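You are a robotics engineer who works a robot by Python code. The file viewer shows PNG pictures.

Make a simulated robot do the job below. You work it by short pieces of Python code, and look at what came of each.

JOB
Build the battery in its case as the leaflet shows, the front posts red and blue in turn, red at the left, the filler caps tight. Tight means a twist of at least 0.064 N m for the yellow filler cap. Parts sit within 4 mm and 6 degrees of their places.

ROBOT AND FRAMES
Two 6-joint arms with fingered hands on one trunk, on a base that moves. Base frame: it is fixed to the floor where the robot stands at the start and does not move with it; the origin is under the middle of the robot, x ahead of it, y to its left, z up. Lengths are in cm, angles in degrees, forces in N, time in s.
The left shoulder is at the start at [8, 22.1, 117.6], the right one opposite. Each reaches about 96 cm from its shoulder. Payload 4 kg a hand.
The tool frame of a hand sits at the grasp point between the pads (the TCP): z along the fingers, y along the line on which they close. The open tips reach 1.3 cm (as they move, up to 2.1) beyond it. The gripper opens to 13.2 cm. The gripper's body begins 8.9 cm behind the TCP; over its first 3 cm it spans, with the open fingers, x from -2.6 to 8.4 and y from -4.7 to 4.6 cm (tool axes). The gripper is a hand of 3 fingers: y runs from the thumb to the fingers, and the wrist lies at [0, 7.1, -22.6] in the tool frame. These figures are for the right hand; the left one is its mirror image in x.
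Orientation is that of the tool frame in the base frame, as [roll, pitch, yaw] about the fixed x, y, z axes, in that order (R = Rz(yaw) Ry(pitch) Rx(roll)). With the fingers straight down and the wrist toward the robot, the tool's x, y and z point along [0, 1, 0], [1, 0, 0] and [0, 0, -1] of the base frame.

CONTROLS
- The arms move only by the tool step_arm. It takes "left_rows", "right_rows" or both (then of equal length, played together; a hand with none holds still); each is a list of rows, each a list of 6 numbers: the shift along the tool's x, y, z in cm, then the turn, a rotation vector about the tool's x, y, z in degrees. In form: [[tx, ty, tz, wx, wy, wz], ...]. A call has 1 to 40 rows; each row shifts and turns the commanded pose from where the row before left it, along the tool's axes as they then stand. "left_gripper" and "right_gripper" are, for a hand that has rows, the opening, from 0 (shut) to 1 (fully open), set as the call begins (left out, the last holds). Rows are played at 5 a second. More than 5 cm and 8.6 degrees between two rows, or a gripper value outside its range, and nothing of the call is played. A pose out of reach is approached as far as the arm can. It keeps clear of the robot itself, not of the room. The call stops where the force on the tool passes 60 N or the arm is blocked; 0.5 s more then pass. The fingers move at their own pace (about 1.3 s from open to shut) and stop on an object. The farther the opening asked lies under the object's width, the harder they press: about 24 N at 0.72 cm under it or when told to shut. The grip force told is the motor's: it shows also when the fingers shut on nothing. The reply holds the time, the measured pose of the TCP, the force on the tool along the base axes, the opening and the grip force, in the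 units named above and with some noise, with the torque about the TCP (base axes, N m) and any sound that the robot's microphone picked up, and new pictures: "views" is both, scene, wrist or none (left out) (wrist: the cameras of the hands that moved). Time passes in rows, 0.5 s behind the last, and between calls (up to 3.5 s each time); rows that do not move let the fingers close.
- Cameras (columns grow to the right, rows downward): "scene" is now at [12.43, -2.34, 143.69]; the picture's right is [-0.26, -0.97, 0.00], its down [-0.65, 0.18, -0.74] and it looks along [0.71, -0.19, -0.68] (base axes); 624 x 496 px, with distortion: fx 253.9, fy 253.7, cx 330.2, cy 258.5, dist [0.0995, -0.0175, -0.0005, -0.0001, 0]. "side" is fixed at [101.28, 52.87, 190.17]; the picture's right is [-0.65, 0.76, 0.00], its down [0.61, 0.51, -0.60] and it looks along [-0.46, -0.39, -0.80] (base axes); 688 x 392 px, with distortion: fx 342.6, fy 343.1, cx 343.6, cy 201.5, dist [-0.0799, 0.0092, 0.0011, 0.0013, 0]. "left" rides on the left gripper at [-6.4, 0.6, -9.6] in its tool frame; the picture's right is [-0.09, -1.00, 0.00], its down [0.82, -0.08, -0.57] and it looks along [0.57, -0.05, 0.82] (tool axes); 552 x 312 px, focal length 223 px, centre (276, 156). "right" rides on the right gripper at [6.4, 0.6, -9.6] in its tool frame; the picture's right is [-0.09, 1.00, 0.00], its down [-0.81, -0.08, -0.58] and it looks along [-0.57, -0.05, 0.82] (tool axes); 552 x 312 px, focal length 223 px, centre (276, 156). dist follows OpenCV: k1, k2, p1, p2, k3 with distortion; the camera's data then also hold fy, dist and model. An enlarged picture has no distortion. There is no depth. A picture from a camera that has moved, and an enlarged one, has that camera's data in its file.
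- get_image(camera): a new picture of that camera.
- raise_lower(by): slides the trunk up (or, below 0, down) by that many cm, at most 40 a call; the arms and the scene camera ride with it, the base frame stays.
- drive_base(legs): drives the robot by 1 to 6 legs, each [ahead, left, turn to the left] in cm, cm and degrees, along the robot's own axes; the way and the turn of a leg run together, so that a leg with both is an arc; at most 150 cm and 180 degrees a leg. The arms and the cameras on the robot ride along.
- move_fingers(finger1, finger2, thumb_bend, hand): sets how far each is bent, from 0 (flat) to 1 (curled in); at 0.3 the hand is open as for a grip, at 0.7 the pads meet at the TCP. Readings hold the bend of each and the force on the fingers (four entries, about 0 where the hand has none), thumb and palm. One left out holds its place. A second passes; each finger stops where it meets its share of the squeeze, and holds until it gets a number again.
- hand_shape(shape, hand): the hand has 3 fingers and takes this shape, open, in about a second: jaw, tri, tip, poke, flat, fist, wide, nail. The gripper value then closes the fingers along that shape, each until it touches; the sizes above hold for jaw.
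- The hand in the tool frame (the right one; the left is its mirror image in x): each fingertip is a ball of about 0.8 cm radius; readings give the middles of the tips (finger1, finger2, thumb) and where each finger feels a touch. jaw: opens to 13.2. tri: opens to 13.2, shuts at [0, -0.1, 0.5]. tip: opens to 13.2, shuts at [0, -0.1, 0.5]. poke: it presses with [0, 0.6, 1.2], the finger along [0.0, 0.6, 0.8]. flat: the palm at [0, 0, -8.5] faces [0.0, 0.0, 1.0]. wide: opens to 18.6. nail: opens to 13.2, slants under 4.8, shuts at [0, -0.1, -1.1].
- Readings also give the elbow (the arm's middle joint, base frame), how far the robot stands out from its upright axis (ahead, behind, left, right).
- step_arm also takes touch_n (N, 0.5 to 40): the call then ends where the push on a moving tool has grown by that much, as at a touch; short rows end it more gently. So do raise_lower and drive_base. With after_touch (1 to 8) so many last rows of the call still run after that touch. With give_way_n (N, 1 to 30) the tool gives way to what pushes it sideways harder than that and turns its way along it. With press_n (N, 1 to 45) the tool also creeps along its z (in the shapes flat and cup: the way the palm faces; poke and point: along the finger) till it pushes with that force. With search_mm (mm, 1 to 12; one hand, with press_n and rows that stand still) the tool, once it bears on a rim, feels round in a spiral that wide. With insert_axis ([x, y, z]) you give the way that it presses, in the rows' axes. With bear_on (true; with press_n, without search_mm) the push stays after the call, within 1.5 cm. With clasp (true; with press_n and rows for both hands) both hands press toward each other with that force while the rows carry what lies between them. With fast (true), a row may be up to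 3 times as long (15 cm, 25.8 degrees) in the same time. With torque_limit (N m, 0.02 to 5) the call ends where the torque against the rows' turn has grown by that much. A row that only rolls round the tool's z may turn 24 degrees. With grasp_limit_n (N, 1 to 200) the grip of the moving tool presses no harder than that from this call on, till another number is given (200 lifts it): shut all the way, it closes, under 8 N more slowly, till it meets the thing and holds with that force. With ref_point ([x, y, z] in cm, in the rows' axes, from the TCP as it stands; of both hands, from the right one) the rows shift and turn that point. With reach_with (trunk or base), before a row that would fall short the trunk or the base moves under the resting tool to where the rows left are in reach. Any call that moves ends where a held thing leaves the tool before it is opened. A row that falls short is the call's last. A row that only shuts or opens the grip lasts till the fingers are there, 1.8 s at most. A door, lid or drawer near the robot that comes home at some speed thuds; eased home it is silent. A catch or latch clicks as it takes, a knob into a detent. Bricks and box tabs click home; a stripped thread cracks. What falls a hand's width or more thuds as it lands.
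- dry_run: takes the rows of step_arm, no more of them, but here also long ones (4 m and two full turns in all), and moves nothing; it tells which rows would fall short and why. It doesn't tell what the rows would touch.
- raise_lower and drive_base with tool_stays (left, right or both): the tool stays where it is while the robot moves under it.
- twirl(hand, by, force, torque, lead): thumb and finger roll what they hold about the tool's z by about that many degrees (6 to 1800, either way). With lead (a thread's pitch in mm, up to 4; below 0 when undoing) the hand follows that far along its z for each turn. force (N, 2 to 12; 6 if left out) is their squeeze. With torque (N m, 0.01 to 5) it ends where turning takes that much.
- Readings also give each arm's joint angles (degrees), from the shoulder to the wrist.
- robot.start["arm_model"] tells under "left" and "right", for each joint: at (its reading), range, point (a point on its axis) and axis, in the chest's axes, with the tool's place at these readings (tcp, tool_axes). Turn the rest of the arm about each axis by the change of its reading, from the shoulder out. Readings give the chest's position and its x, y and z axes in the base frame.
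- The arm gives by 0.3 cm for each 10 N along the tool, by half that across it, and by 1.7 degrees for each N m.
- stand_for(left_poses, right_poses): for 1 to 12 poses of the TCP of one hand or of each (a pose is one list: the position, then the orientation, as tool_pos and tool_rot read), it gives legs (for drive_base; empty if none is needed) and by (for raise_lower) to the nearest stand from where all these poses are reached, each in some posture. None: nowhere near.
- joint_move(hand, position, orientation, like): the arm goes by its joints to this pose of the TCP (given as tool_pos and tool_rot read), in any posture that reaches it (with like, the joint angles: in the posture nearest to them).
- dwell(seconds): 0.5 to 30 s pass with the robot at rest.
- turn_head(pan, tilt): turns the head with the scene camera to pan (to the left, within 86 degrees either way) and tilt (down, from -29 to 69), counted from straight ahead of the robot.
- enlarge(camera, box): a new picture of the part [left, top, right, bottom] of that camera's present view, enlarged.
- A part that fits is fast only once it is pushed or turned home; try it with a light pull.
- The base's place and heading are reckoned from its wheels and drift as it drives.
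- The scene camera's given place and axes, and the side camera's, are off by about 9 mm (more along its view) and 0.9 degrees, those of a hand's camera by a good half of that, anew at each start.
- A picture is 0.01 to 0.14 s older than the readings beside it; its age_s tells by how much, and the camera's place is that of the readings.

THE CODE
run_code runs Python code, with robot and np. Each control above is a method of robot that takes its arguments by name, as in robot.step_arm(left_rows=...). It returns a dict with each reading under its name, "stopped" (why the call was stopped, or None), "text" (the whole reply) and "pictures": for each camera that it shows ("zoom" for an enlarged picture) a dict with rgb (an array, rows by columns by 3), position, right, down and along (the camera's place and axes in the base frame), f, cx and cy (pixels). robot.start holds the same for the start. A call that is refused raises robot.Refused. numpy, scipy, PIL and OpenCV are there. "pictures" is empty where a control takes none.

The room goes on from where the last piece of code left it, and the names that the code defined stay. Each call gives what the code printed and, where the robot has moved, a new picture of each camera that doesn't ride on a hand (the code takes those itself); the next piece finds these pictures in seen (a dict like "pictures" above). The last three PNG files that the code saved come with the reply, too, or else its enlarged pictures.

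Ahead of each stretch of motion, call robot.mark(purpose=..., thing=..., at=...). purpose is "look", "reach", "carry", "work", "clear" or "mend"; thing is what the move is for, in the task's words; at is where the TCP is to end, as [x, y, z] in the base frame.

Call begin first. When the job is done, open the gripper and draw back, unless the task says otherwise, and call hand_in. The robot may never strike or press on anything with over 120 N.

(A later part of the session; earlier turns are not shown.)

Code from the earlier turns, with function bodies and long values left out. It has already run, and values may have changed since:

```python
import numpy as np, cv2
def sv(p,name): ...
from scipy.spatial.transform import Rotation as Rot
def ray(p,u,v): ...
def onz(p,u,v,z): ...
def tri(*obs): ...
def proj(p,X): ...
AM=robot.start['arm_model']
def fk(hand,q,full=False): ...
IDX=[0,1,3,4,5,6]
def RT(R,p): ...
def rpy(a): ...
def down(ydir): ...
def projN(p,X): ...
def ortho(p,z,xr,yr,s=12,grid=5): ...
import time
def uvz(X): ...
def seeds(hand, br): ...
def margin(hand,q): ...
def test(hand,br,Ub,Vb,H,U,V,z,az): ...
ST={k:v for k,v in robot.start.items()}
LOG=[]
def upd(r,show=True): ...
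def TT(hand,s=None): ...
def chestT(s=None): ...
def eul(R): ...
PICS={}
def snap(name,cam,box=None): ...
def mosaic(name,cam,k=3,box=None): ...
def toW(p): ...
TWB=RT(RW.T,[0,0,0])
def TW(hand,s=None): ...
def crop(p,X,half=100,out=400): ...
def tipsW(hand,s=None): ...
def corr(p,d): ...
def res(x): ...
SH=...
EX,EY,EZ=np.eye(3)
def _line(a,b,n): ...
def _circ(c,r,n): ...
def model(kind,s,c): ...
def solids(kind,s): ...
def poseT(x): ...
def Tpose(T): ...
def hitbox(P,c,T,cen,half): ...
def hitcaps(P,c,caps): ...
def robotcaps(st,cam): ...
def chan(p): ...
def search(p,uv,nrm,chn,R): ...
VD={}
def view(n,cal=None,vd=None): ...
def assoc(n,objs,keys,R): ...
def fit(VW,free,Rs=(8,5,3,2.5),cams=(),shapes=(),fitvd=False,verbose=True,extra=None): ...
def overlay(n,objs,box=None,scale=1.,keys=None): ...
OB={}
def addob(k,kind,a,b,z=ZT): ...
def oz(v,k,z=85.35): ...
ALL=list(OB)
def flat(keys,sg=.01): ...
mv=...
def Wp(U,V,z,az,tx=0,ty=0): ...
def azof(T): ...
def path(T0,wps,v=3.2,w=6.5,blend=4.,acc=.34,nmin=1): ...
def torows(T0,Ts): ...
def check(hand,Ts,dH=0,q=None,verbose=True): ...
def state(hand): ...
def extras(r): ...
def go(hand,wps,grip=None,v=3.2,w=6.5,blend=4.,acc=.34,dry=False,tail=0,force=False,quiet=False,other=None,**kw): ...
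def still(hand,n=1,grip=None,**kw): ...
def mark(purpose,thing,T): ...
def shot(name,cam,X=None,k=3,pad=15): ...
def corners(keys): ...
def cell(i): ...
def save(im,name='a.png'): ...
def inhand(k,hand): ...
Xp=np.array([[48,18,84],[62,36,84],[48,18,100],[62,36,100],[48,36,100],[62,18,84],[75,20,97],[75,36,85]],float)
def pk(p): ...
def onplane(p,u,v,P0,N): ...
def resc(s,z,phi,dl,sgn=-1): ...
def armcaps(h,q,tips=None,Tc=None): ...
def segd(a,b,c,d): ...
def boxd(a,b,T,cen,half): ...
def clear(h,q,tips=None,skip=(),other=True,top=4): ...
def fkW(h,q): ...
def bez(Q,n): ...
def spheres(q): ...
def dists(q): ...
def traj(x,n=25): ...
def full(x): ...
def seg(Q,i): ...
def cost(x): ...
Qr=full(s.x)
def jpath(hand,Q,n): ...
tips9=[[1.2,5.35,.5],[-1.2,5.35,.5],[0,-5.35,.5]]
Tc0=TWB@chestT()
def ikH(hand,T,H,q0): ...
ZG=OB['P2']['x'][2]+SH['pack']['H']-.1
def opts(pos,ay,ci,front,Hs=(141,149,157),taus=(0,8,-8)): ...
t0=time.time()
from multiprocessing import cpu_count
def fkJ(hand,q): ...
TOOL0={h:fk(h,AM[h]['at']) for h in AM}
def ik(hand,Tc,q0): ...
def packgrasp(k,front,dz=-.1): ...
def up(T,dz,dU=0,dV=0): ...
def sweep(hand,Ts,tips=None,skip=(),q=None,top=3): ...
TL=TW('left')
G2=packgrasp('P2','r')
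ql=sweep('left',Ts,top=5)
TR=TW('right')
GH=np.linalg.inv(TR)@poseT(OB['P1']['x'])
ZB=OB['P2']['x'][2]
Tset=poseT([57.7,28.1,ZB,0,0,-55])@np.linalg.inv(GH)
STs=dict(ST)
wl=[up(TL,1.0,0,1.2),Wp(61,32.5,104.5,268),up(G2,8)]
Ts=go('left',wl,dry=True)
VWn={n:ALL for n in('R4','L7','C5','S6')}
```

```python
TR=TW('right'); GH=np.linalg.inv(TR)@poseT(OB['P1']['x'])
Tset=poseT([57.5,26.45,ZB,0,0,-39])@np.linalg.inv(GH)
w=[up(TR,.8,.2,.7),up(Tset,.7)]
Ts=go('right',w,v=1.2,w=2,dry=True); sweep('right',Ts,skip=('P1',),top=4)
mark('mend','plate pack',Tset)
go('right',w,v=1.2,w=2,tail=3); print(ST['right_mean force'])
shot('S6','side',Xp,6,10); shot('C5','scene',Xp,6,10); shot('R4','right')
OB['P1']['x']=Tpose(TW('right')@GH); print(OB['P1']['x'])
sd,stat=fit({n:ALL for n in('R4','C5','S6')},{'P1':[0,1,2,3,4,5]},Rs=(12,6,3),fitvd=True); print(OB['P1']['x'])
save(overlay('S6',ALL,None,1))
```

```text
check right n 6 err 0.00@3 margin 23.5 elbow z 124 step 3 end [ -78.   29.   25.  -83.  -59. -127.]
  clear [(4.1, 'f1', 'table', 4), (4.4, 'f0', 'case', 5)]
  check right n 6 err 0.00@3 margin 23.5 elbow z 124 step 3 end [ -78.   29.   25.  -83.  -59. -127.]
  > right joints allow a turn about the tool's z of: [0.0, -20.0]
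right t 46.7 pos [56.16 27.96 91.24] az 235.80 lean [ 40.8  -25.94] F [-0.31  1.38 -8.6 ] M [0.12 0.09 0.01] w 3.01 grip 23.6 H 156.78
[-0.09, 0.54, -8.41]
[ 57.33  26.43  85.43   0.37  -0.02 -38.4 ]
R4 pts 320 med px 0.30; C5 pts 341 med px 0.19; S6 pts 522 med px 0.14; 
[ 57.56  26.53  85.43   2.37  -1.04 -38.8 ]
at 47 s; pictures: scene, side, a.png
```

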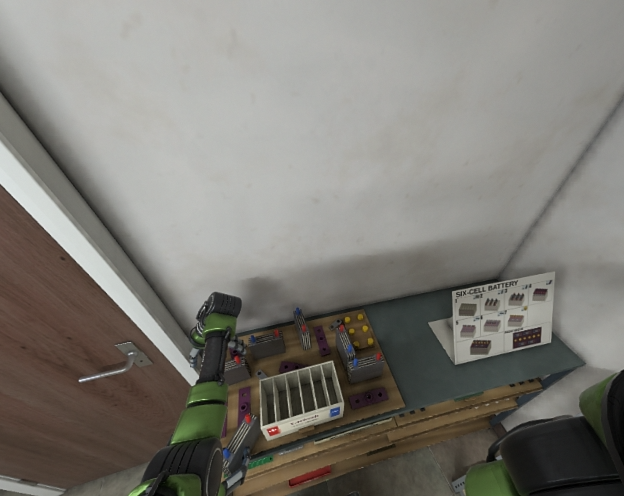

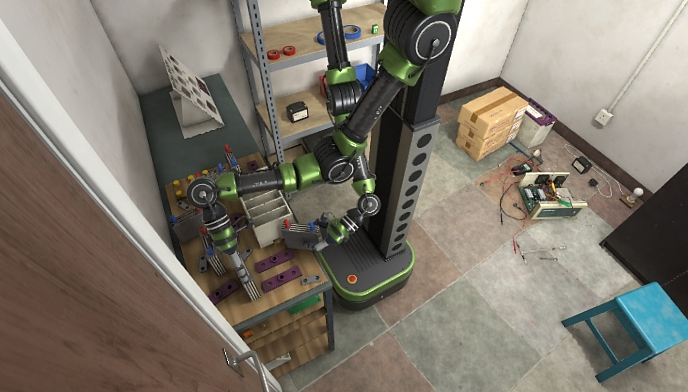

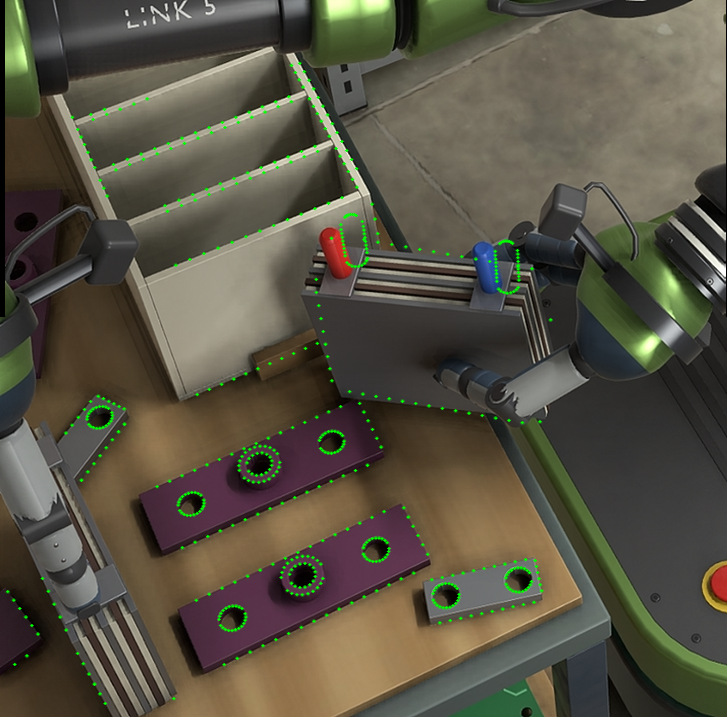

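```python
def blobs(n,col,minA=150):
    I=PICS[n]['rgb'].astype(int); R_,G_,B_=I[...,0],I[...,1],I[...,2]
    m=((R_>90)&(R_>2*G_)&(R_>2*B_)) if col=='r' else ((B_>70)&(B_>1.6*G_)&(B_>2.2*R_))
    nn,lab,stt,cen=cv2.connectedComponentsWithStats(m.astype(np.uint8)); return [(cen[i].round(0).tolist(),int(stt[i,4])) for i in range(1,nn) if stt[i,4]>minA]
for n in('S6','C5','R4'): print(n,blobs(n,'r'),blobs(n,'b'))
save(overlay('C5',ALL,None,1),'a.png'); save(overlay('R4',ALL,None,.6),'b.png')
```

```text
S6 [([336.0, 252.0], 1038), ([720.0, 583.0], 455)] [([487.0, 267.0], 999)]
C5 [([339.0, 18.0], 824), ([409.0, 348.0], 1127), ([557.0, 421.0], 2309)] [([295.0, 532.0], 1291)]
R4 [([1184.0, 112.0], 12584), ([1101.0, 845.0], 787)] [([816.0, 227.0], 67788)]
at 47 s; pictures: a.png, b.png
```

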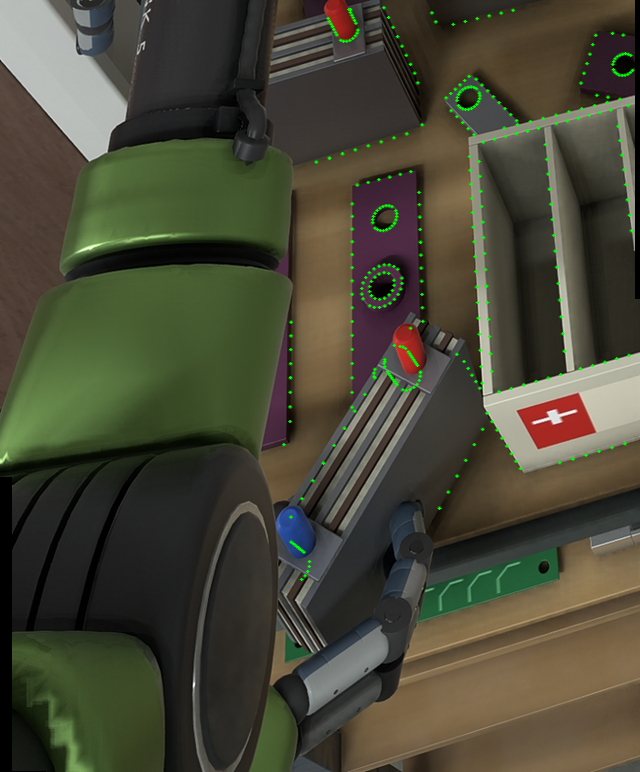

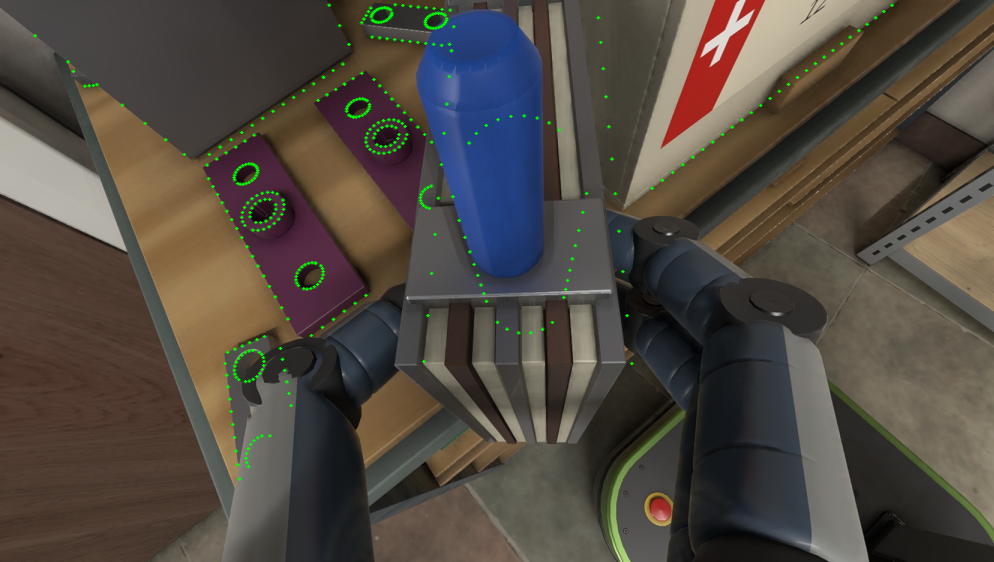

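```python
rm,e1=tri((view('S6'),336,252),(view('C5'),409,348)); bm,e2=tri((view('S6'),487,267),(view('C5'),295,532)); print(rm,bm,e1,e2)
ax=(rm-bm)/np.linalg.norm(rm-bm); ny=np.cross(EZ,ax); ny/=np.linalg.norm(ny); R=np.c_[ax,ny,np.cross(ax,ny)]
OB['P1']['x']=Tpose(RT(R,(rm+bm)/2-12.85*R[:,2])); print(OB['P1']['x'])
sd,stat=fit({n:ALL for n in('R4','C5','S6')},{'P1':[0,1,2,3,4,5]},Rs=(14,8,5,3),fitvd=True); print(OB['P1']['x'],[stat.get((n,'P1')) for n in('R4','C5','S6')])
T=poseT(OB['P1']['x']); print([(T@[sx*6.1,sy*1.68,0,1])[:3] for sx in(1,-1) for sy in(1,-1)],'COM',(T@[0,0,5.4,1])[:3],ST['right_fingertips'])
save(np.hstack([overlay('R4',ALL,[500,0,1250,800],.6),cv2.resize(overlay('S6',ALL,[250,180,600,480],1.6),(560,480))]))
```

```text
[61.35 23.41 97.52] [54.74 28.54 98.26] [0.01, 0.01] [0.0, 0.0]
[ 57.16  26.67  85.09  -0.     5.04 -37.83]
R4 pts 317 med px 0.34; C5 pts 387 med px 0.19; S6 pts 592 med px 0.14; 
[ 57.27  26.78  85.18   0.67   5.1  -37.69] [(43, np.float64(0.7440453699878743)), (71, np.float64(0.27783136718849344)), (107, np.float64(0.23496070903318325))]
[array([63.1 , 24.39, 84.65]), array([61.05, 21.74, 84.61]), array([53.49, 31.82, 85.74]), array([51.43, 29.17, 85.7 ])] COM [57.61 26.44 90.55] [[1.21, 2.9, 0.51], [-1.19, 2.78, 0.45], [-0.06, -1.68, 0.28]]
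at 47 s; pictures: a.png
```

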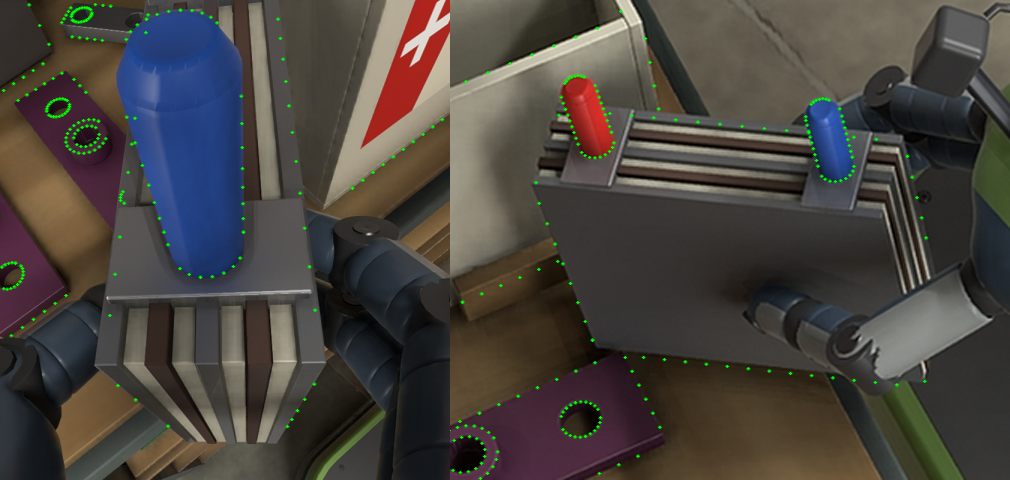

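```python
TR=TW('right'); a_=poseT(OB['P1']['x']*[1,1,1,0,0,1])[:3,0]; GH=np.linalg.inv(TR)@poseT(OB['P1']['x'])
T1=up(TR,-1.0,*(-.2*a_[:2]))
go('right',T1,v=.3,tail=3,touch_n=12); print(ST.get('right_mean force'))
shot('S6','side',Xp,6,10); shot('C5','scene',Xp,6,10); shot('R4','right',corners(['C1','C2','L1','P1']))
OB['P1']['x']=np.array([57.4,26.7,ZB+.05,0,.5,-37.7])
sd,stat=fit({n:ALL for n in('R4','C5','S6')},{'P1':[0,1,2,3,4,5],'C1':[0,1,5]},Rs=(14,8,5,3),fitvd=True); print(OB['P1']['x'],OB['C1']['x'],[stat.get((n,'P1')) for n in('R4','C5','S6')])
save(overlay('S6',ALL,[100,150,727,600],1.2))
```

```text
check right n 6 err 0.00@2 margin 14.7 elbow z 125 step 3 end [ -79.   33.   17.  -86.  -59. -120.]
STOPPED: stopped in row 8 (right hand): the force on the tool changed by as much as was asked; the commanded pose now lies on the row's line, as far along as the tool got
  > right joints allow a turn about the tool's z of: [0.0, -30.0]
  > stopped in row 8 (right hand): the force on the tool changed by as much as was asked; the commanded pose now lies on the row's line, as far along as the tool got
right t 48.8 pos [56.11 28.28 90.67] az 236.00 lean [ 41.04 -26.13] F [-0.29  0.21 -5.6 ] M [-0.03 -0.01  0.01] w 3.08 grip 24.5 H 157.16
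[0.09, -0.04, 4.07]
R4 pts 265 med px 0.27; C5 pts 385 med px 0.22; S6 pts 594 med px 0.15; 
[ 57.48  26.7   84.71   0.61  -0.08 -37.52] [68.95 27.04 84.62  0.    0.   -0.27] [(12, np.float64(0.418331502979439)), (65, np.float64(0.5473091048835969)), (106, np.float64(0.4113474527360892))]
at 49 s; pictures: scene, side, a.png
```

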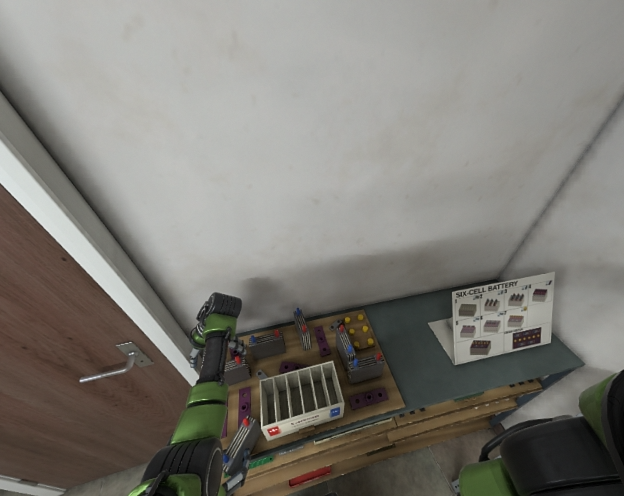

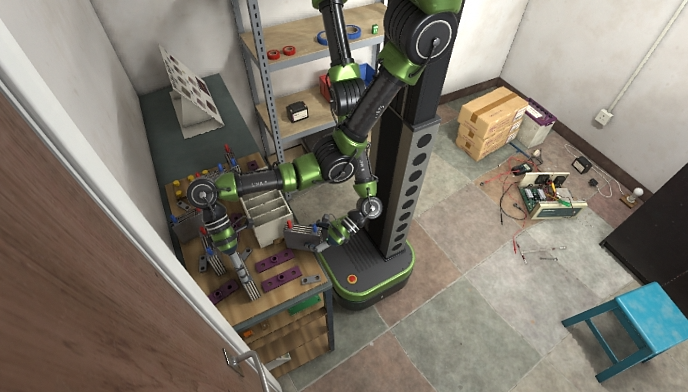

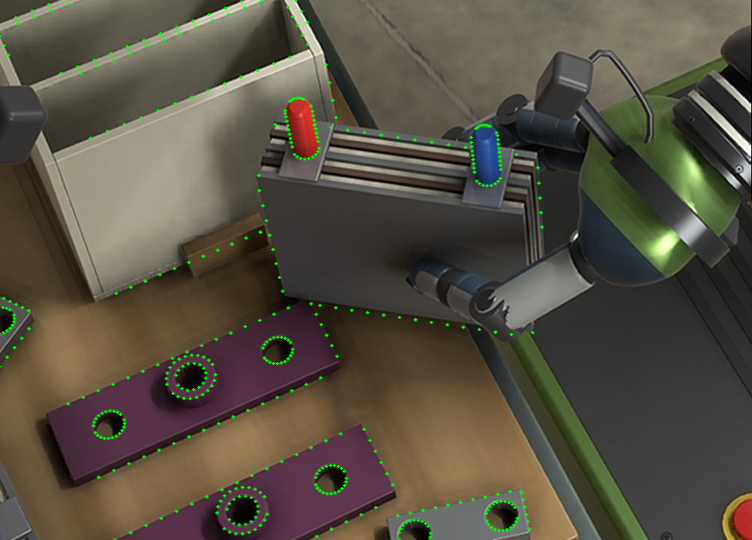

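```python
Tp=poseT(OB['P1']['x']*[1,1,1,0,0,1]); a_=Tp[:3,0]; n_=Tp[:3,1]; c_=Tp[:3,3]; Ci=np.linalg.inv(TWB@chestT()); qn=np.array(ST['right_joint angles'])
qa,e1=ik('right',Ci@resc(-5.2,91.2,34,11),qn); qb,e2=ik('right',Ci@resc(-9,91.3,38,17),qa); print(qa,e1,qb,e2)
qw,e3=ik('right',Ci@Wp(50,-24,108,150),Qr[3]); print(qw,e3)
Qb=[qn,qa,qb,Qr[-3]+[3,1,0,-3,0,2,0],Qr[-5]+[2,0,0,0,0,0,0],Qr[-7],Qr[-9],(Qr[-9]+qw)/2+[0,-2,0,2,0,0,0],qw]
Ts=jpath('right',Qb,32); T0=TW('right'); F0=fkW('right',qn)
for i,T in enumerate(Ts): T[:3,3]+=(1-(i+1)/len(Ts))*(T0[:3,3]-F0[:3,3])
q=qn
for T in Ts[::2]:
    q,e=ik('right',Ci@T,q); print(T[:3,3].round(1),round(q[3]),clear('right',q,tips9,top=2))
rows_r=torows(T0,Ts); A=np.array(rows_r); print(np.linalg.norm(A[:,:3],axis=1).max(),np.linalg.norm(A[:,3:],axis=1).max())
print(robot.dry_run(right_rows=rows_r)['text'])
```

```text
[ -82.06   23.15    0.     34.88  -84.41  -57.78 -126.67] 0.0007836874912610844 [ -85.59   20.      0.     41.    -85.07  -55.68 -124.34] 4.1575880700482656e-06
[  22.91  -29.76    0.    139.11   -5.52  -69.76 -172.  ] 0.18118114222135126
[56.1 28.2 90.7] 17 [(1.6, 'cam', 'P1'), (1.7, 'body', 'P1')]
[55.9 28.  90.8] 19 [(1.7, 'cam', 'P1'), (1.8, 'body', 'P1')]
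[53.2 30.4 91.2] 35 [(2.0, 'f0', 'P1'), (2.1, 'f1', 'P1')]
[46.6 31.5 89.7] 45 [(5.2, 'f2', 'P1'), (5.8, 'f0', 'P1')]
[42.  24.  85.9] 51 [(5.0, 'f2', 'P1'), (7.2, 'g2', 'P1')]
[41.2 17.3 85.8] 63 [(7.5, 'f2', 'table'), (8.6, 'g2', 'P1')]
[42.7 10.7 88.1] 76 [(5.9, 'f2', 'table'), (8.7, 'g2', 'table')]
[44.   3.8 91.1] 87 [(6.4, 'f2', 'table'), (7.7, 'g2', 'case')]
[45.6 -1.7 95.2] 97 [(5.3, 'g2', 'case'), (5.3, 'g2', 'case')]
[46.8 -6.2 98.4] 106 [(5.6, 'g2', 'case'), (5.6, 'g2', 'case')]
[47.3 -9.8 99.7] 113 [(8.0, 'g2', 'case'), (8.1, 'g2', 'case')]
[ 47.7 -12.5 100.1] 119 [(10.4, 'g2', 'case'), (10.4, 'f2', 'case')]
[ 48.5 -15.  101.2] 125 [(12.7, 'f2', 'case'), (12.7, 'f2', 'case')]
[ 49.5 -17.9 103.3] 131 [(13.1, 'f2', 'P6'), (13.4, 'f2', 'P6')]
[ 50.  -21.3 105.9] 136 [(13.8, 'f2', 'P6'), (14.7, 'f2', 'P6')]
[ 50.1 -23.4 107.6] 139 [(15.3, 'f2', 'P6'), (16.5, 'f2', 'P6')]
4.8869766723817385 9.425083837139605
right hand would fall short: row 30, 31, 32 (row 30: the arm would meet the robot's body; short by 0.8 cm and 1.0 degrees; no clear posture reaches the last pose from here; it does with the base 0.0 cm ahead and 10.0 to the left; it does with the tool turned by [-15.0, 2.0, 0.0] degrees about the base axes; with reach_with the robot looks for a place from which the rows are in reach)
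right fingertips at the last pose, as now bent (base frame): [[35.3, -39.0, 107.1], [37.2, -37.5, 107.1], [39.1, -41.8, 107.3]]
at 49 s; pictures: scene, side
```

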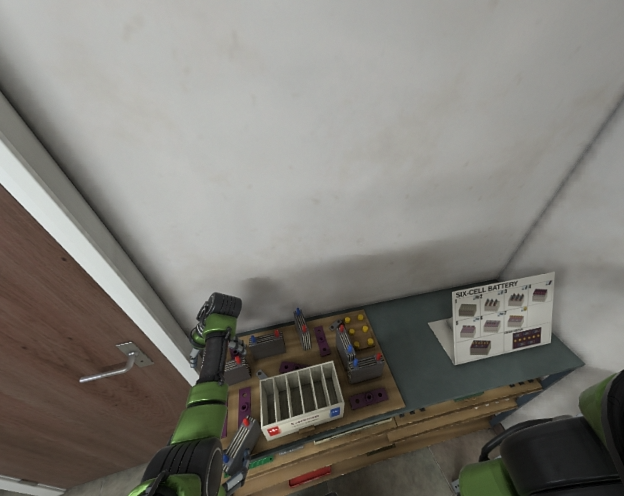

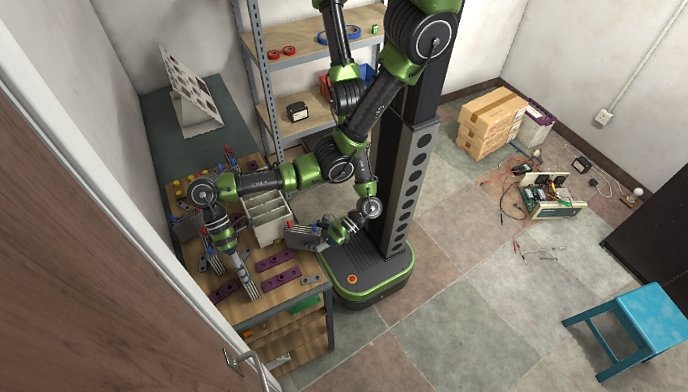

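```python
wr=[resc(-9.5,91.3,37,16),fkW('right',Qr[-3]+[4,2,0,-3,0,2,0]),fkW('right',Qr[-5]+[2,0,0,0,0,0,0]),fkW('right',Qr[-8]),Wp(57,-17,112,135)]
Ts=go('right',wr,v=3.6,w=7,blend=5,dry=True); sweep('right',Ts,tips9,top=5)
d=robot.dry_run(right_rows=torows(TW('right'),Ts))['text']; print(d)
if d.startswith('every'):
    mark('clear','plate pack',wr[-1])
    still('right',1,grip=.68); print(ST['right_fingertips'])
    shot('S6','side',Xp,6,10); shot('C5','scene',Xp,6,10)
    sd,stat=fit({n:ALL for n in('C5','S6')},{'P1':[0,1,2,3,4,5]},Rs=(8,5,3),fitvd=True); print(OB['P1']['x'])
    if np.abs(OB['P1']['x'][3:5]).max()<1.2:
        go('right',wr,v=3.6,w=7,blend=5)
save(overlay('S6',ALL,[100,150,727,600],.8))
```

```text
check right n 24 err 0.00@20 margin 10.4 elbow z 120 step 9 end [  -2.  -15.  137.  -29.  -92. -140.]
  clear [(2.1, 'f0', 'P1', 0), (4.6, 'f2', 'case', 15), (5.5, 'f2', 'table', 3), (11.6, 'f2', 'P6', 18), (17.3, 'f2', 'P5', 21)]
every row is in reach
right fingertips at the last pose, as now bent (base frame): [[44.7, -34.5, 111.2], [46.9, -33.5, 111.2], [47.6, -38.1, 111.4]]
  > right joints allow a turn about the tool's z of: [0.0, -30.0]
right t 51.0 pos [56.09 28.1  90.52] az 235.96 lean [ 41.07 -26.09] F [-0.96  0.27  0.  ] M [-0.03  0.01  0.  ] w 9.03 grip 0.0 H 156.92
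[[1.21, 5.25, 0.46], [-1.2, 5.28, 0.59], [-0.03, -5.4, 0.44]]
C5 pts 382 med px 0.19; S6 pts 589 med px 0.13; 
[ 57.49  26.7   84.63   0.29  -0.01 -37.58]
  check right n 24 err 0.00@20 margin 10.2 elbow z 119 step 8 end [  -3.  -15.  137.  -29.  -92. -141.]
  > right joints allow a turn about the tool's z of: [40.0, -30.0]
right t 56.9 pos [ 56.93 -17.   111.75] az 135.00 lean [-0.14  0.14] F [-0.36 -0.46 -0.4 ] M [-0.02  0.02 -0.02] w 9.03 grip 0.0 H 156.97
at 57 s; pictures: scene, side, a.png
```

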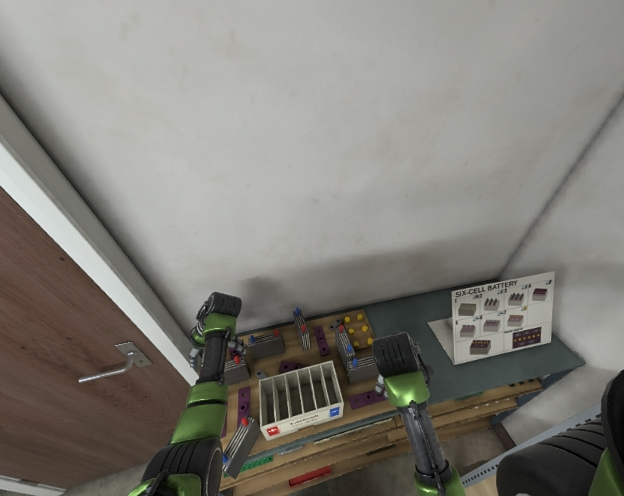

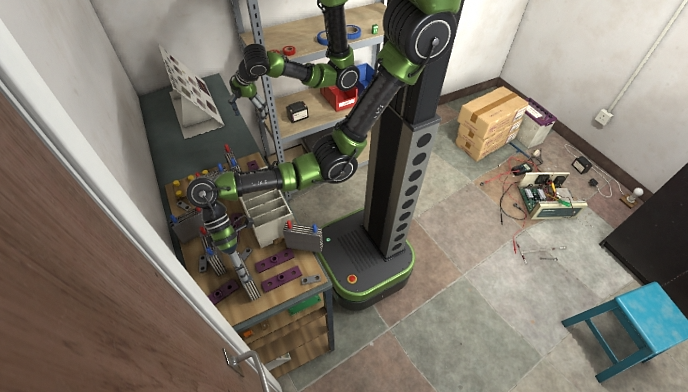

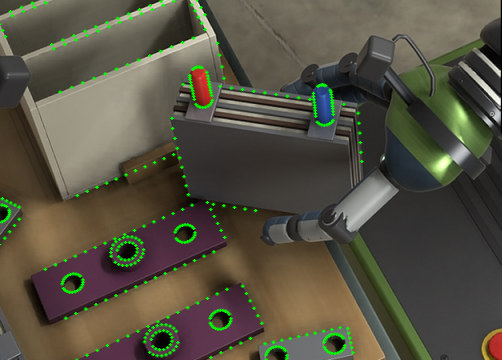

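```python
OB['P1']['x'][2:5]=[ZB,0,0]
for H in(149,150,151):
    for k in('P3','P4'):
        for dz in(0,14):
            q,e=ikH('left',up(packgrasp(k,'r'),dz),H,seeds('left','B+')); print(H,k,dz,q[IDX].round(0),round(e,2),end=' | ')
    print()
G2=packgrasp('P2','r',-.15); mark('reach','plate pack',G2)
r=upd(robot.raise_lower(by=-6.3)); state('left'); state('right')
shot('L8','left'); shot('R5','right')
sd,stat=fit({'L8':ALL,'R5':ALL},{},Rs=(8,5,3),fitvd=True); print(VD['L8'],VD['R5'])
p=view('L8'); im=overlay('L8',ALL,None,1)
for t in tipsW('left'):
    u=projN(p,t); cv2.circle(im,(int(u[0]),int(u[1])),int(.85/((t-p['position'])@p['along'])*p['f']),(255,255,0),1)
save(im[100:700,250:1450]); print(inhand('P2','left'),ST['left_fingertips'])
```

```text
149 P3 0 [-19.  48.  33. -38. -95. -70.] 0.0 | 149 P3 14 [ -19.   46.   60.  -42. -114.  -87.] 0.0 | 149 P4 0 [ -27.   47.   35.  -27.  -50. -135.] 0.0 | 149 P4 14 [ -27.   45.   61.  -22.  -73. -146.] 0.0 | 
150 P3 0 [-19.  49.  29. -38. -92. -68.] 0.0 | 150 P3 14 [ -19.   46.   59.  -42. -113.  -86.] 0.0 | 150 P4 0 [ -27.   48.   31.  -29.  -48. -133.] 0.0 | 150 P4 14 [ -27.   45.   60.  -22.  -72. -146.] 0.0 | 
151 P3 0 [-19.  51.  23. -38. -89. -66.] 0.0 | 151 P3 14 [ -19.   45.   58.  -41. -112.  -85.] 0.0 | 151 P4 0 [ -27.   50.   26.  -30.  -45. -131.] 0.0 | 151 P4 14 [ -27.   45.   59.  -22.  -70. -145.] 0.0 | 
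left t 58.3 pos [79.74 30.94 96.77] az 273.40 lean [ 0.32 -0.28] F [-0.6  -0.66 -0.8 ] M [-0.01  0.01 -0.01] w 13.15 grip 0.0 H 150.75
right t 58.3 pos [ 56.96 -16.81 105.51] az 135.10 lean [-0.14  0.14] F [0.17 0.39 0.9 ] M [ 0.01  0.   -0.03] w 9.03 grip 0.1 H 150.75
L8 pts 433 med px 0.39; R5 pts 705 med px 0.32; 
[-0.   -0.03 -0.01 -0.06 -0.06 -0.04] [-0.07 -0.09 -0.    0.1   0.1  -0.06]
[ -0.17  -0.07  12.16 179.7   -0.3   89.93] [[-1.24, 7.39, 0.49], [1.2, 7.41, 0.56], [-0.05, -7.46, 0.46]]
at 58 s; pictures: scene, side, a.png
```

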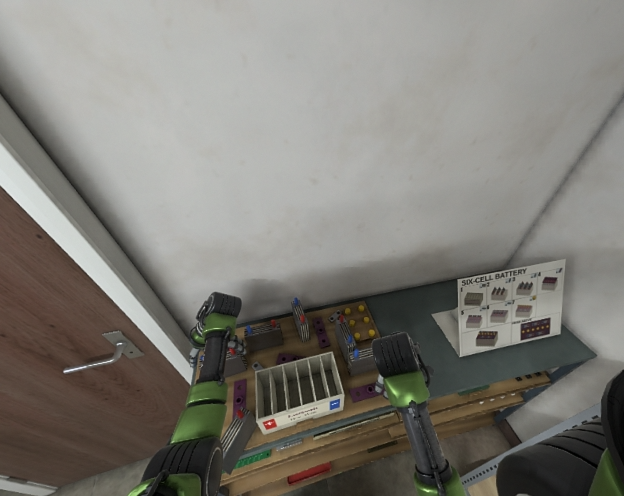

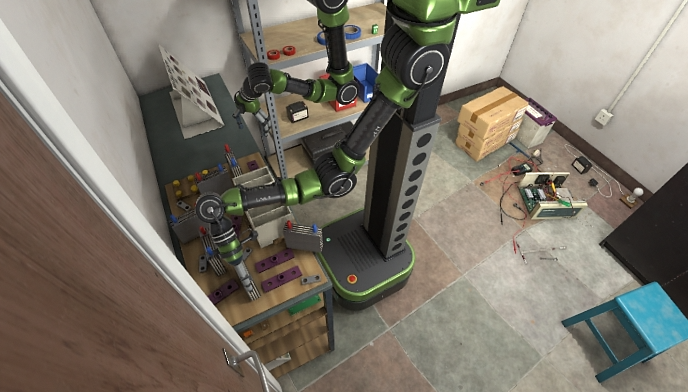

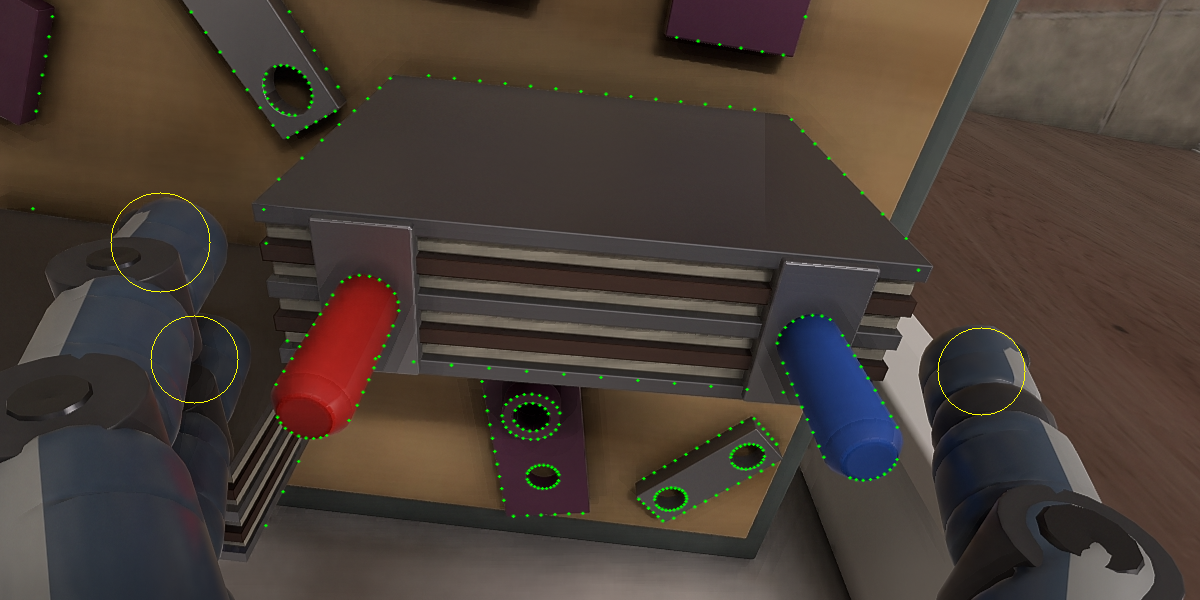

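```python
def camT(p): return RT(np.c_[p['right'],p['down'],p['along']],p['position'])
MOUNT={}
for h in('left','right'):
    Ms=[np.linalg.inv(TW(h,p['st']))@camT(p) for p in PICS.values() if p.get('W') and p['cam']==h and 'st' in p]
    M=np.mean(Ms,0); u,_,vt=np.linalg.svd(M[:3,:3]); M[:3,:3]=u@vt; MOUNT[h]=M; print(h,len(Ms),M[:3,3],np.std(Ms,0)[:3,3])
def Tfit(n):
    "tool pose as the fitted hand picture gives it"
    p=PICS[n]; return camT(corr(p,VD[n]))@np.linalg.inv(MOUNT[p['cam']])
mv=mv.replace("quiet=False,other=None,**kw)","quiet=False,other=None,T0=None,**kw)").replace("T0=TW(hand); Ts=path(T0,wps,v,w,blend,acc)","T0=TW(hand) if T0 is None else T0; Ts=path(T0,wps,v,w,blend,acc)")
mv=mv.replace("'stands','trunk')) or k=='t')","'stands','trunk','left joints','right joints','stopped')) or k=='t')")
exec(mv)
print(Tpose(Tfit('L8')),Tpose(TW('left')))
go('left',G2,T0=Tfit('L8'),v=1.2,touch_n=5,tail=1)
if not LOG[-1]['stopped']:
    still('left',1,grip=.8); print(ST['left_fingertips'],ST['left_finger forces'],ST.get('left_touch'))
shot('L9','left'); sd,stat=fit({'L9':ALL},{'P2':[0,1,5]},Rs=(8,5,3),fitvd=True); print(OB['P2']['x'],Tpose(np.linalg.inv(Tfit('L9'))@poseT(OB['P2']['x'])))
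save(overlay('L9',ALL,[250,100,1450,700],1))
```

```text
left 8 [-6.5   0.54 -9.68] [0.05 0.09 0.06]
right 5 [ 6.3   0.57 -9.58] [0.08 0.09 0.07]
[ 79.66  30.9   96.82 179.68  -0.2    3.5 ] [ 79.74  30.94  96.77 179.7   -0.3    3.4 ]
  check left n 4 err 0.00@0 margin 12.8 elbow z 119 step 1 end [  -8.   25.   69.  -40. -100.  -85.]
left t 60.4 pos [79.68 31.13 95.09] az 273.40 lean [ 0.32 -0.28] F [ 0.04 -0.95  0.4 ] M [-0.01  0.02  0.  ] w 13.15 grip 0.1 H 150.75
left t 61.5 pos [79.6  31.19 95.16] az 273.40 lean [ 0.01 -0.1 ] F [ 0.98 -0.05  1.9 ] M [-0.08  0.    0.03] w 12.23 grip 24.4 H 150.76
[[-1.15, 6.87, 0.66], [1.21, 6.93, 0.56], [-0.06, -6.57, 0.47]] [13.2, 13.3, 0.0, 0.1, 26.7, 0.0] [[-1.2, 6.3, -0.3], [1.19, 6.33, -0.23], [-0.03, -5.93, -1.04]]
L9 pts 379 med px 0.33; 
[ 79.62  30.96  84.61   0.     0.   -86.58] [ -0.02   0.12  10.52 179.92  -0.27  90.08]
at 62 s; pictures: scene, side, a.png
```

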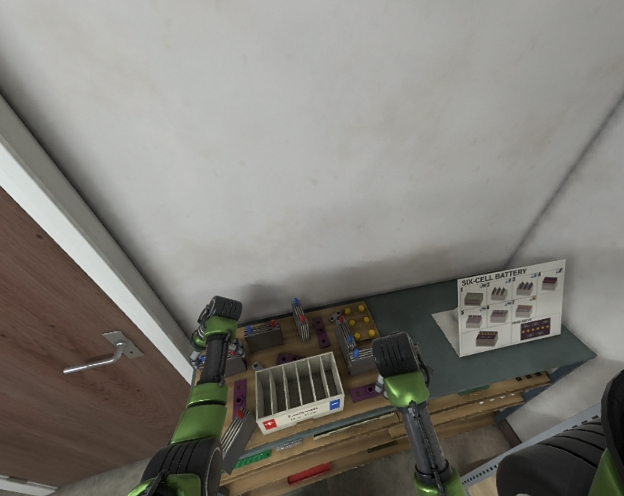

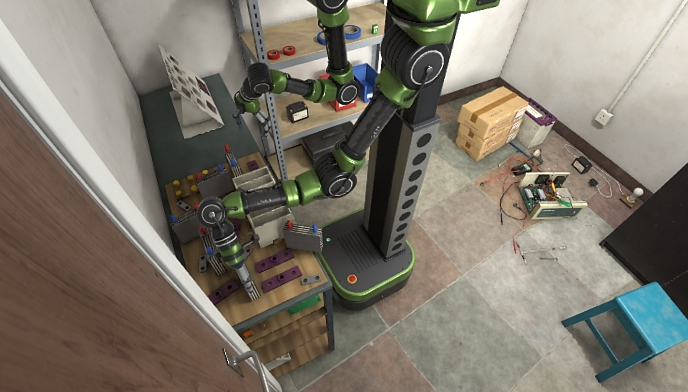

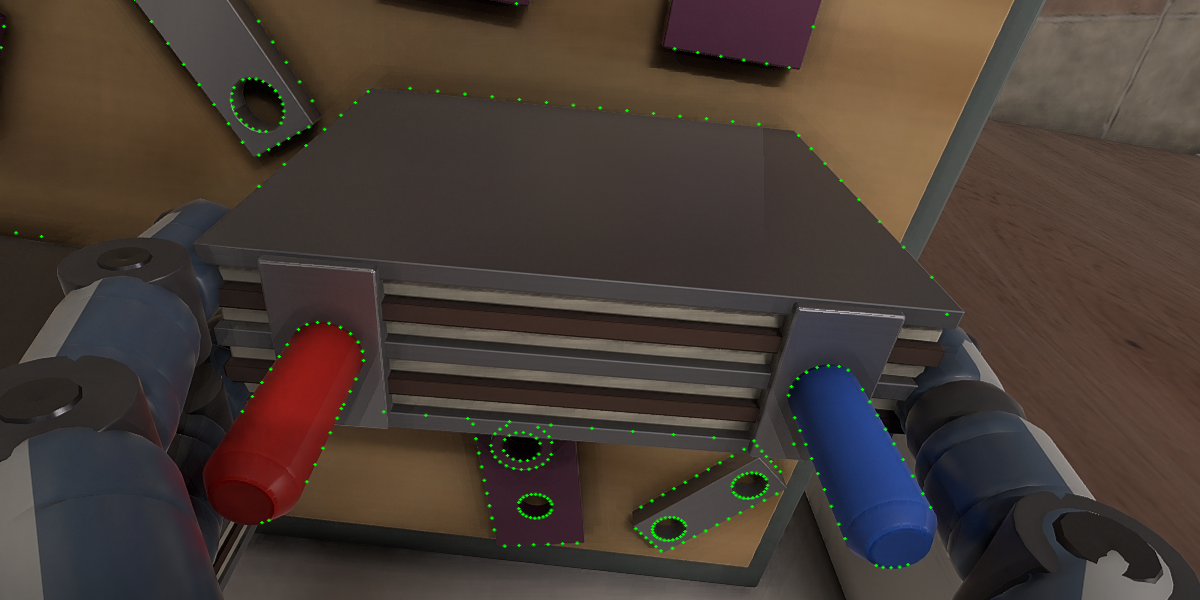

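```python
HOLD={}
HOLD['left']=('P2',np.linalg.inv(Tfit('L9'))@poseT(OB['P2']['x']))
def seatpose(ci,front,h):
    "pack pose over cell ci with its foot h above the rim"
    return cell(ci)@poseT([0,0,SH['case']['H']+h,0,0,180 if front=='r' else 0])
Th=seatpose(1,'r',.8)@np.linalg.inv(HOLD['left'][1]); mark('carry','plate pack',Th)
TL=TW('left'); go('left',up(TL,2.5),v=1.2,tail=2); print(ST['left_mean force'],ST['left_fingertips'],ST['left_finger forces'],ST.get('left_touch'))
def track(hand,n):
    k,G=HOLD[hand]; p=PICS[n]; OB[k]['x']=Tpose(camT(corr(p,VD.get(n,np.zeros(6))))@np.linalg.inv(MOUNT[hand])@G); return k
def measure(hand,n,extra=(),Rs=(12,6,3),free=None,tie=None):
    "fit the hand picture n: first the hand's pose from what stands still, then the held part"
    k=HOLD[hand][0]; VD[n]=np.zeros(6); track(hand,n); V={m:ALL for m in (n,)+tuple(extra)}
    f={k:[0,1,2,3,4,5]}; f.update(free or {})
    sd,stat=fit(V,f,Rs=Rs,fitvd=True,extra=tie); G=np.linalg.inv(Tfit(n))@poseT(OB[k]['x']); print('slip',Tpose(np.linalg.inv(HOLD[hand][1])@G),[(m,stat[(m,k)][0],round(float(stat[(m,k)][1]),2)) for m in V if (m,k) in stat],'vd',VD[n]); HOLD[hand]=(k,G); return sd
shot('L10','left'); measure('left','L10'); print(OB['P2']['x'])
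save(overlay('L10',ALL,[250,100,1450,700],.7))
```

```text
check left n 5 err 0.00@0 margin 11.4 elbow z 119 step 1 end [  -7.   25.   74.  -40. -104.  -88.]
left t 63.0 pos [79.69 31.13 97.47] az 273.40 lean [ 0.11 -0.09] F [-0.39  0.17 -9.1 ] M [ 0.01 -0.04  0.01] w 12.22 grip 24.2 H 150.60
[0.06, -0.43, -8.51] [[-1.15, 6.87, 0.66], [1.21, 6.93, 0.56], [-0.06, -6.57, 0.47]] [13.8, 13.6, 0.0, 0.0, 26.9, 0.1] [[-1.23, 6.27, -0.31], [1.04, 6.35, -0.31], [0.03, -5.88, -0.99]]
L10 pts 360 med px 0.38; 
slip [-0.    0.12 -0.03  0.66 -0.01 -0.05] [('L10', 93, 0.44)] vd [-0.06 -0.03 -0.06 -0.   -0.01 -0.13]
[ 79.78  30.95  86.86   0.66   0.02 -86.69]
at 63 s; pictures: scene, side, a.png
```

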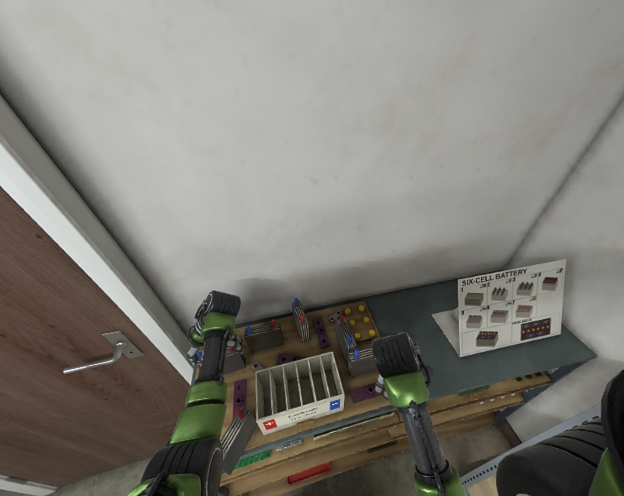

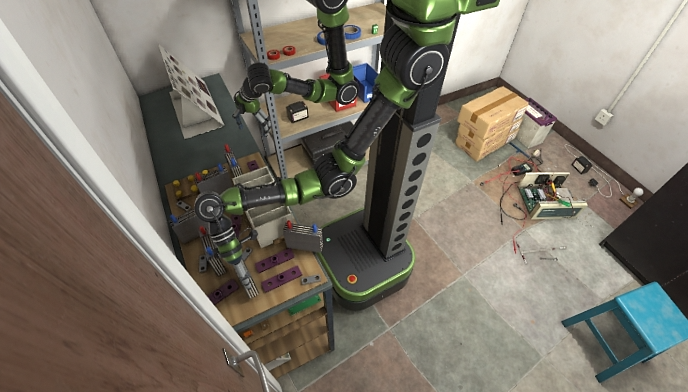

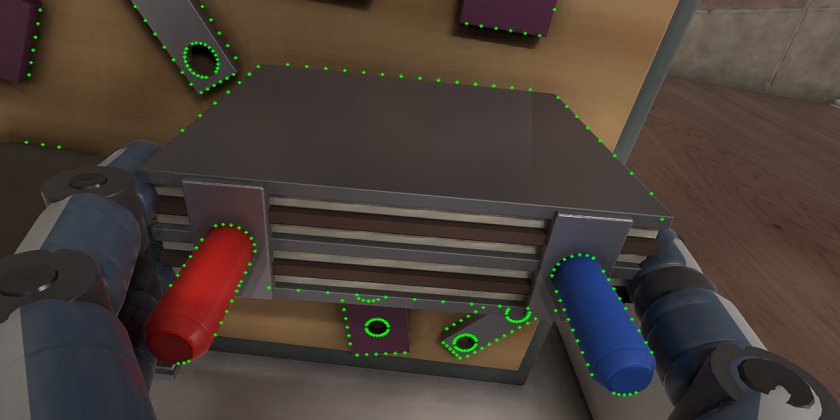

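```python
def heldclear(hand,Ts,skip=()):
    k,G=HOLD[hand]; cen,half=solids(OB[k]['kind'],SH[OB[k]['kind']])[0]
    g=np.array([[a,b,c] for a in np.linspace(-1,1,9) for b in np.linspace(-1,1,3) for c in (-1,-.5,0,1)])*half+cen; best={}
    TT_=[]
    for A,B in zip([TW(hand)]+Ts[:-1],Ts): TT_+=[RT((Rot.from_matrix([A[:3,:3],B[:3,:3]]).mean()).as_matrix(),(A[:3,3]+B[:3,3])/2),B]
    for i,T in enumerate(TT_):
        M=T@G; P=g@M[:3,:3].T+M[:3,3]
        for k2,o in OB.items():
            if k2==k or k2 in skip: continue
            Ti=np.linalg.inv(poseT(o['x'])); Q=P@Ti[:3,:3].T+Ti[:3,3]
            for c2,h2 in solids(o['kind'],SH[o['kind']]):
                d=np.linalg.norm(np.maximum(np.abs(Q-c2)-h2,0),axis=1).min()
                if d<best.get(k2,(99,))[0]: best[k2]=(round(float(d),1),k2,i//2)
    print('  held',sorted(best.values())[:4])
def atz(T,z,daz=0):
    T=T.copy(); T[2,3]=z; T[:3,:3]=Rot.from_euler('z',daz,degrees=True).as_matrix()@T[:3,:3]; return T
Th=seatpose(1,'r',.8)@np.linalg.inv(HOLD['left'][1]); TL=Tfit('L10')
w=[atz(TL,104,-6),atz(up(TL,0,-1,-1),111.5,-30),atz(Th,111.5),Th]
Ts=go('left',w,T0=TL,v=3,w=5.5,blend=[3,4,2.5],dry=True); heldclear('left',Ts); sweep('left',Ts,skip=('P2',))
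go('left',w,T0=TL,v=3,w=5.5,blend=[3,4,2.5],tail=2); print(ST['left_finger forces'],Tpose(Th))
Xc=corners(['case']); Xc=np.r_[Xc,Xc+[0,0,15]]
shot('L11','left'); shot('C6','scene',Xc,6,4); shot('S7','side',Xc,6,4); shot('R6','right',Xc)
sd=measure('left','L11',('C6','S7','R6'),free={'case':[0,1,5]}); print(OB['case']['x'])
def rel(k,T): return Tpose(np.linalg.inv(T)@poseT(OB[k]['x']))
print('to cell',rel('P2',seatpose(1,'r',0)))
save(overlay('L11',ALL,[100,0,1600,700],.8),'a.png'); save(np.hstack([cv2.resize(overlay(n,ALL),None,fx=600/PICS[n]['rgb'].shape[0],fy=600/PICS[n]['rgb'].shape[0]) for n in('S7','C6')]),'b.png')
```

```text
check left n 21 err 0.00@3 margin 7.9 elbow z 113 step 7 end [ -23.    1.  126.  -14.  -89. -163.]
  held [(0.8, 'case', 20), (2.6, 'C3', 0), (2.6, 'L2', 0), (2.8, 'C2', 0)]
  clear [(3.6, 'f1', 'P3', 0), (7.7, 'f0', 'case', 1), (8.8, 'f0', 'P1', 20)]
  check left n 21 err 0.00@3 margin 7.9 elbow z 113 step 7 end [ -23.    1.  126.  -14.  -89. -163.]
left t 67.7 pos [ 64.89  17.67 108.09] az 180.01 lean [-0.5  0.9] F [ 0.01  0.54 -8.7 ] M [ 0.03 -0.03  0.05] w 12.2 grip 23.9 H 150.69
[13.4, 14.3, 0.1, 0.0, 27.2, 0.0] [ 64.94  17.8  108.09 179.75   0.59 -90.06]
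L11 pts 548 med px 0.73; C6 pts 482 med px 0.27; S7 pts 471 med px 0.34; R6 pts 318 med px 0.61; 
slip [ 0.02  0.1  -0.03  0.52 -0.15 -0.05] [('L11', 98, 0.73), ('S7', 29, 1.0)] vd [ 0.14 -0.14 -0.07  0.06  0.3  -0.23]
[64.74  7.79 84.61  0.    0.   -0.19]
to cell [ 0.05  0.09  0.64  0.19 -0.16  0.46]
at 68 s; pictures: scene, side, a.png, b.png
```

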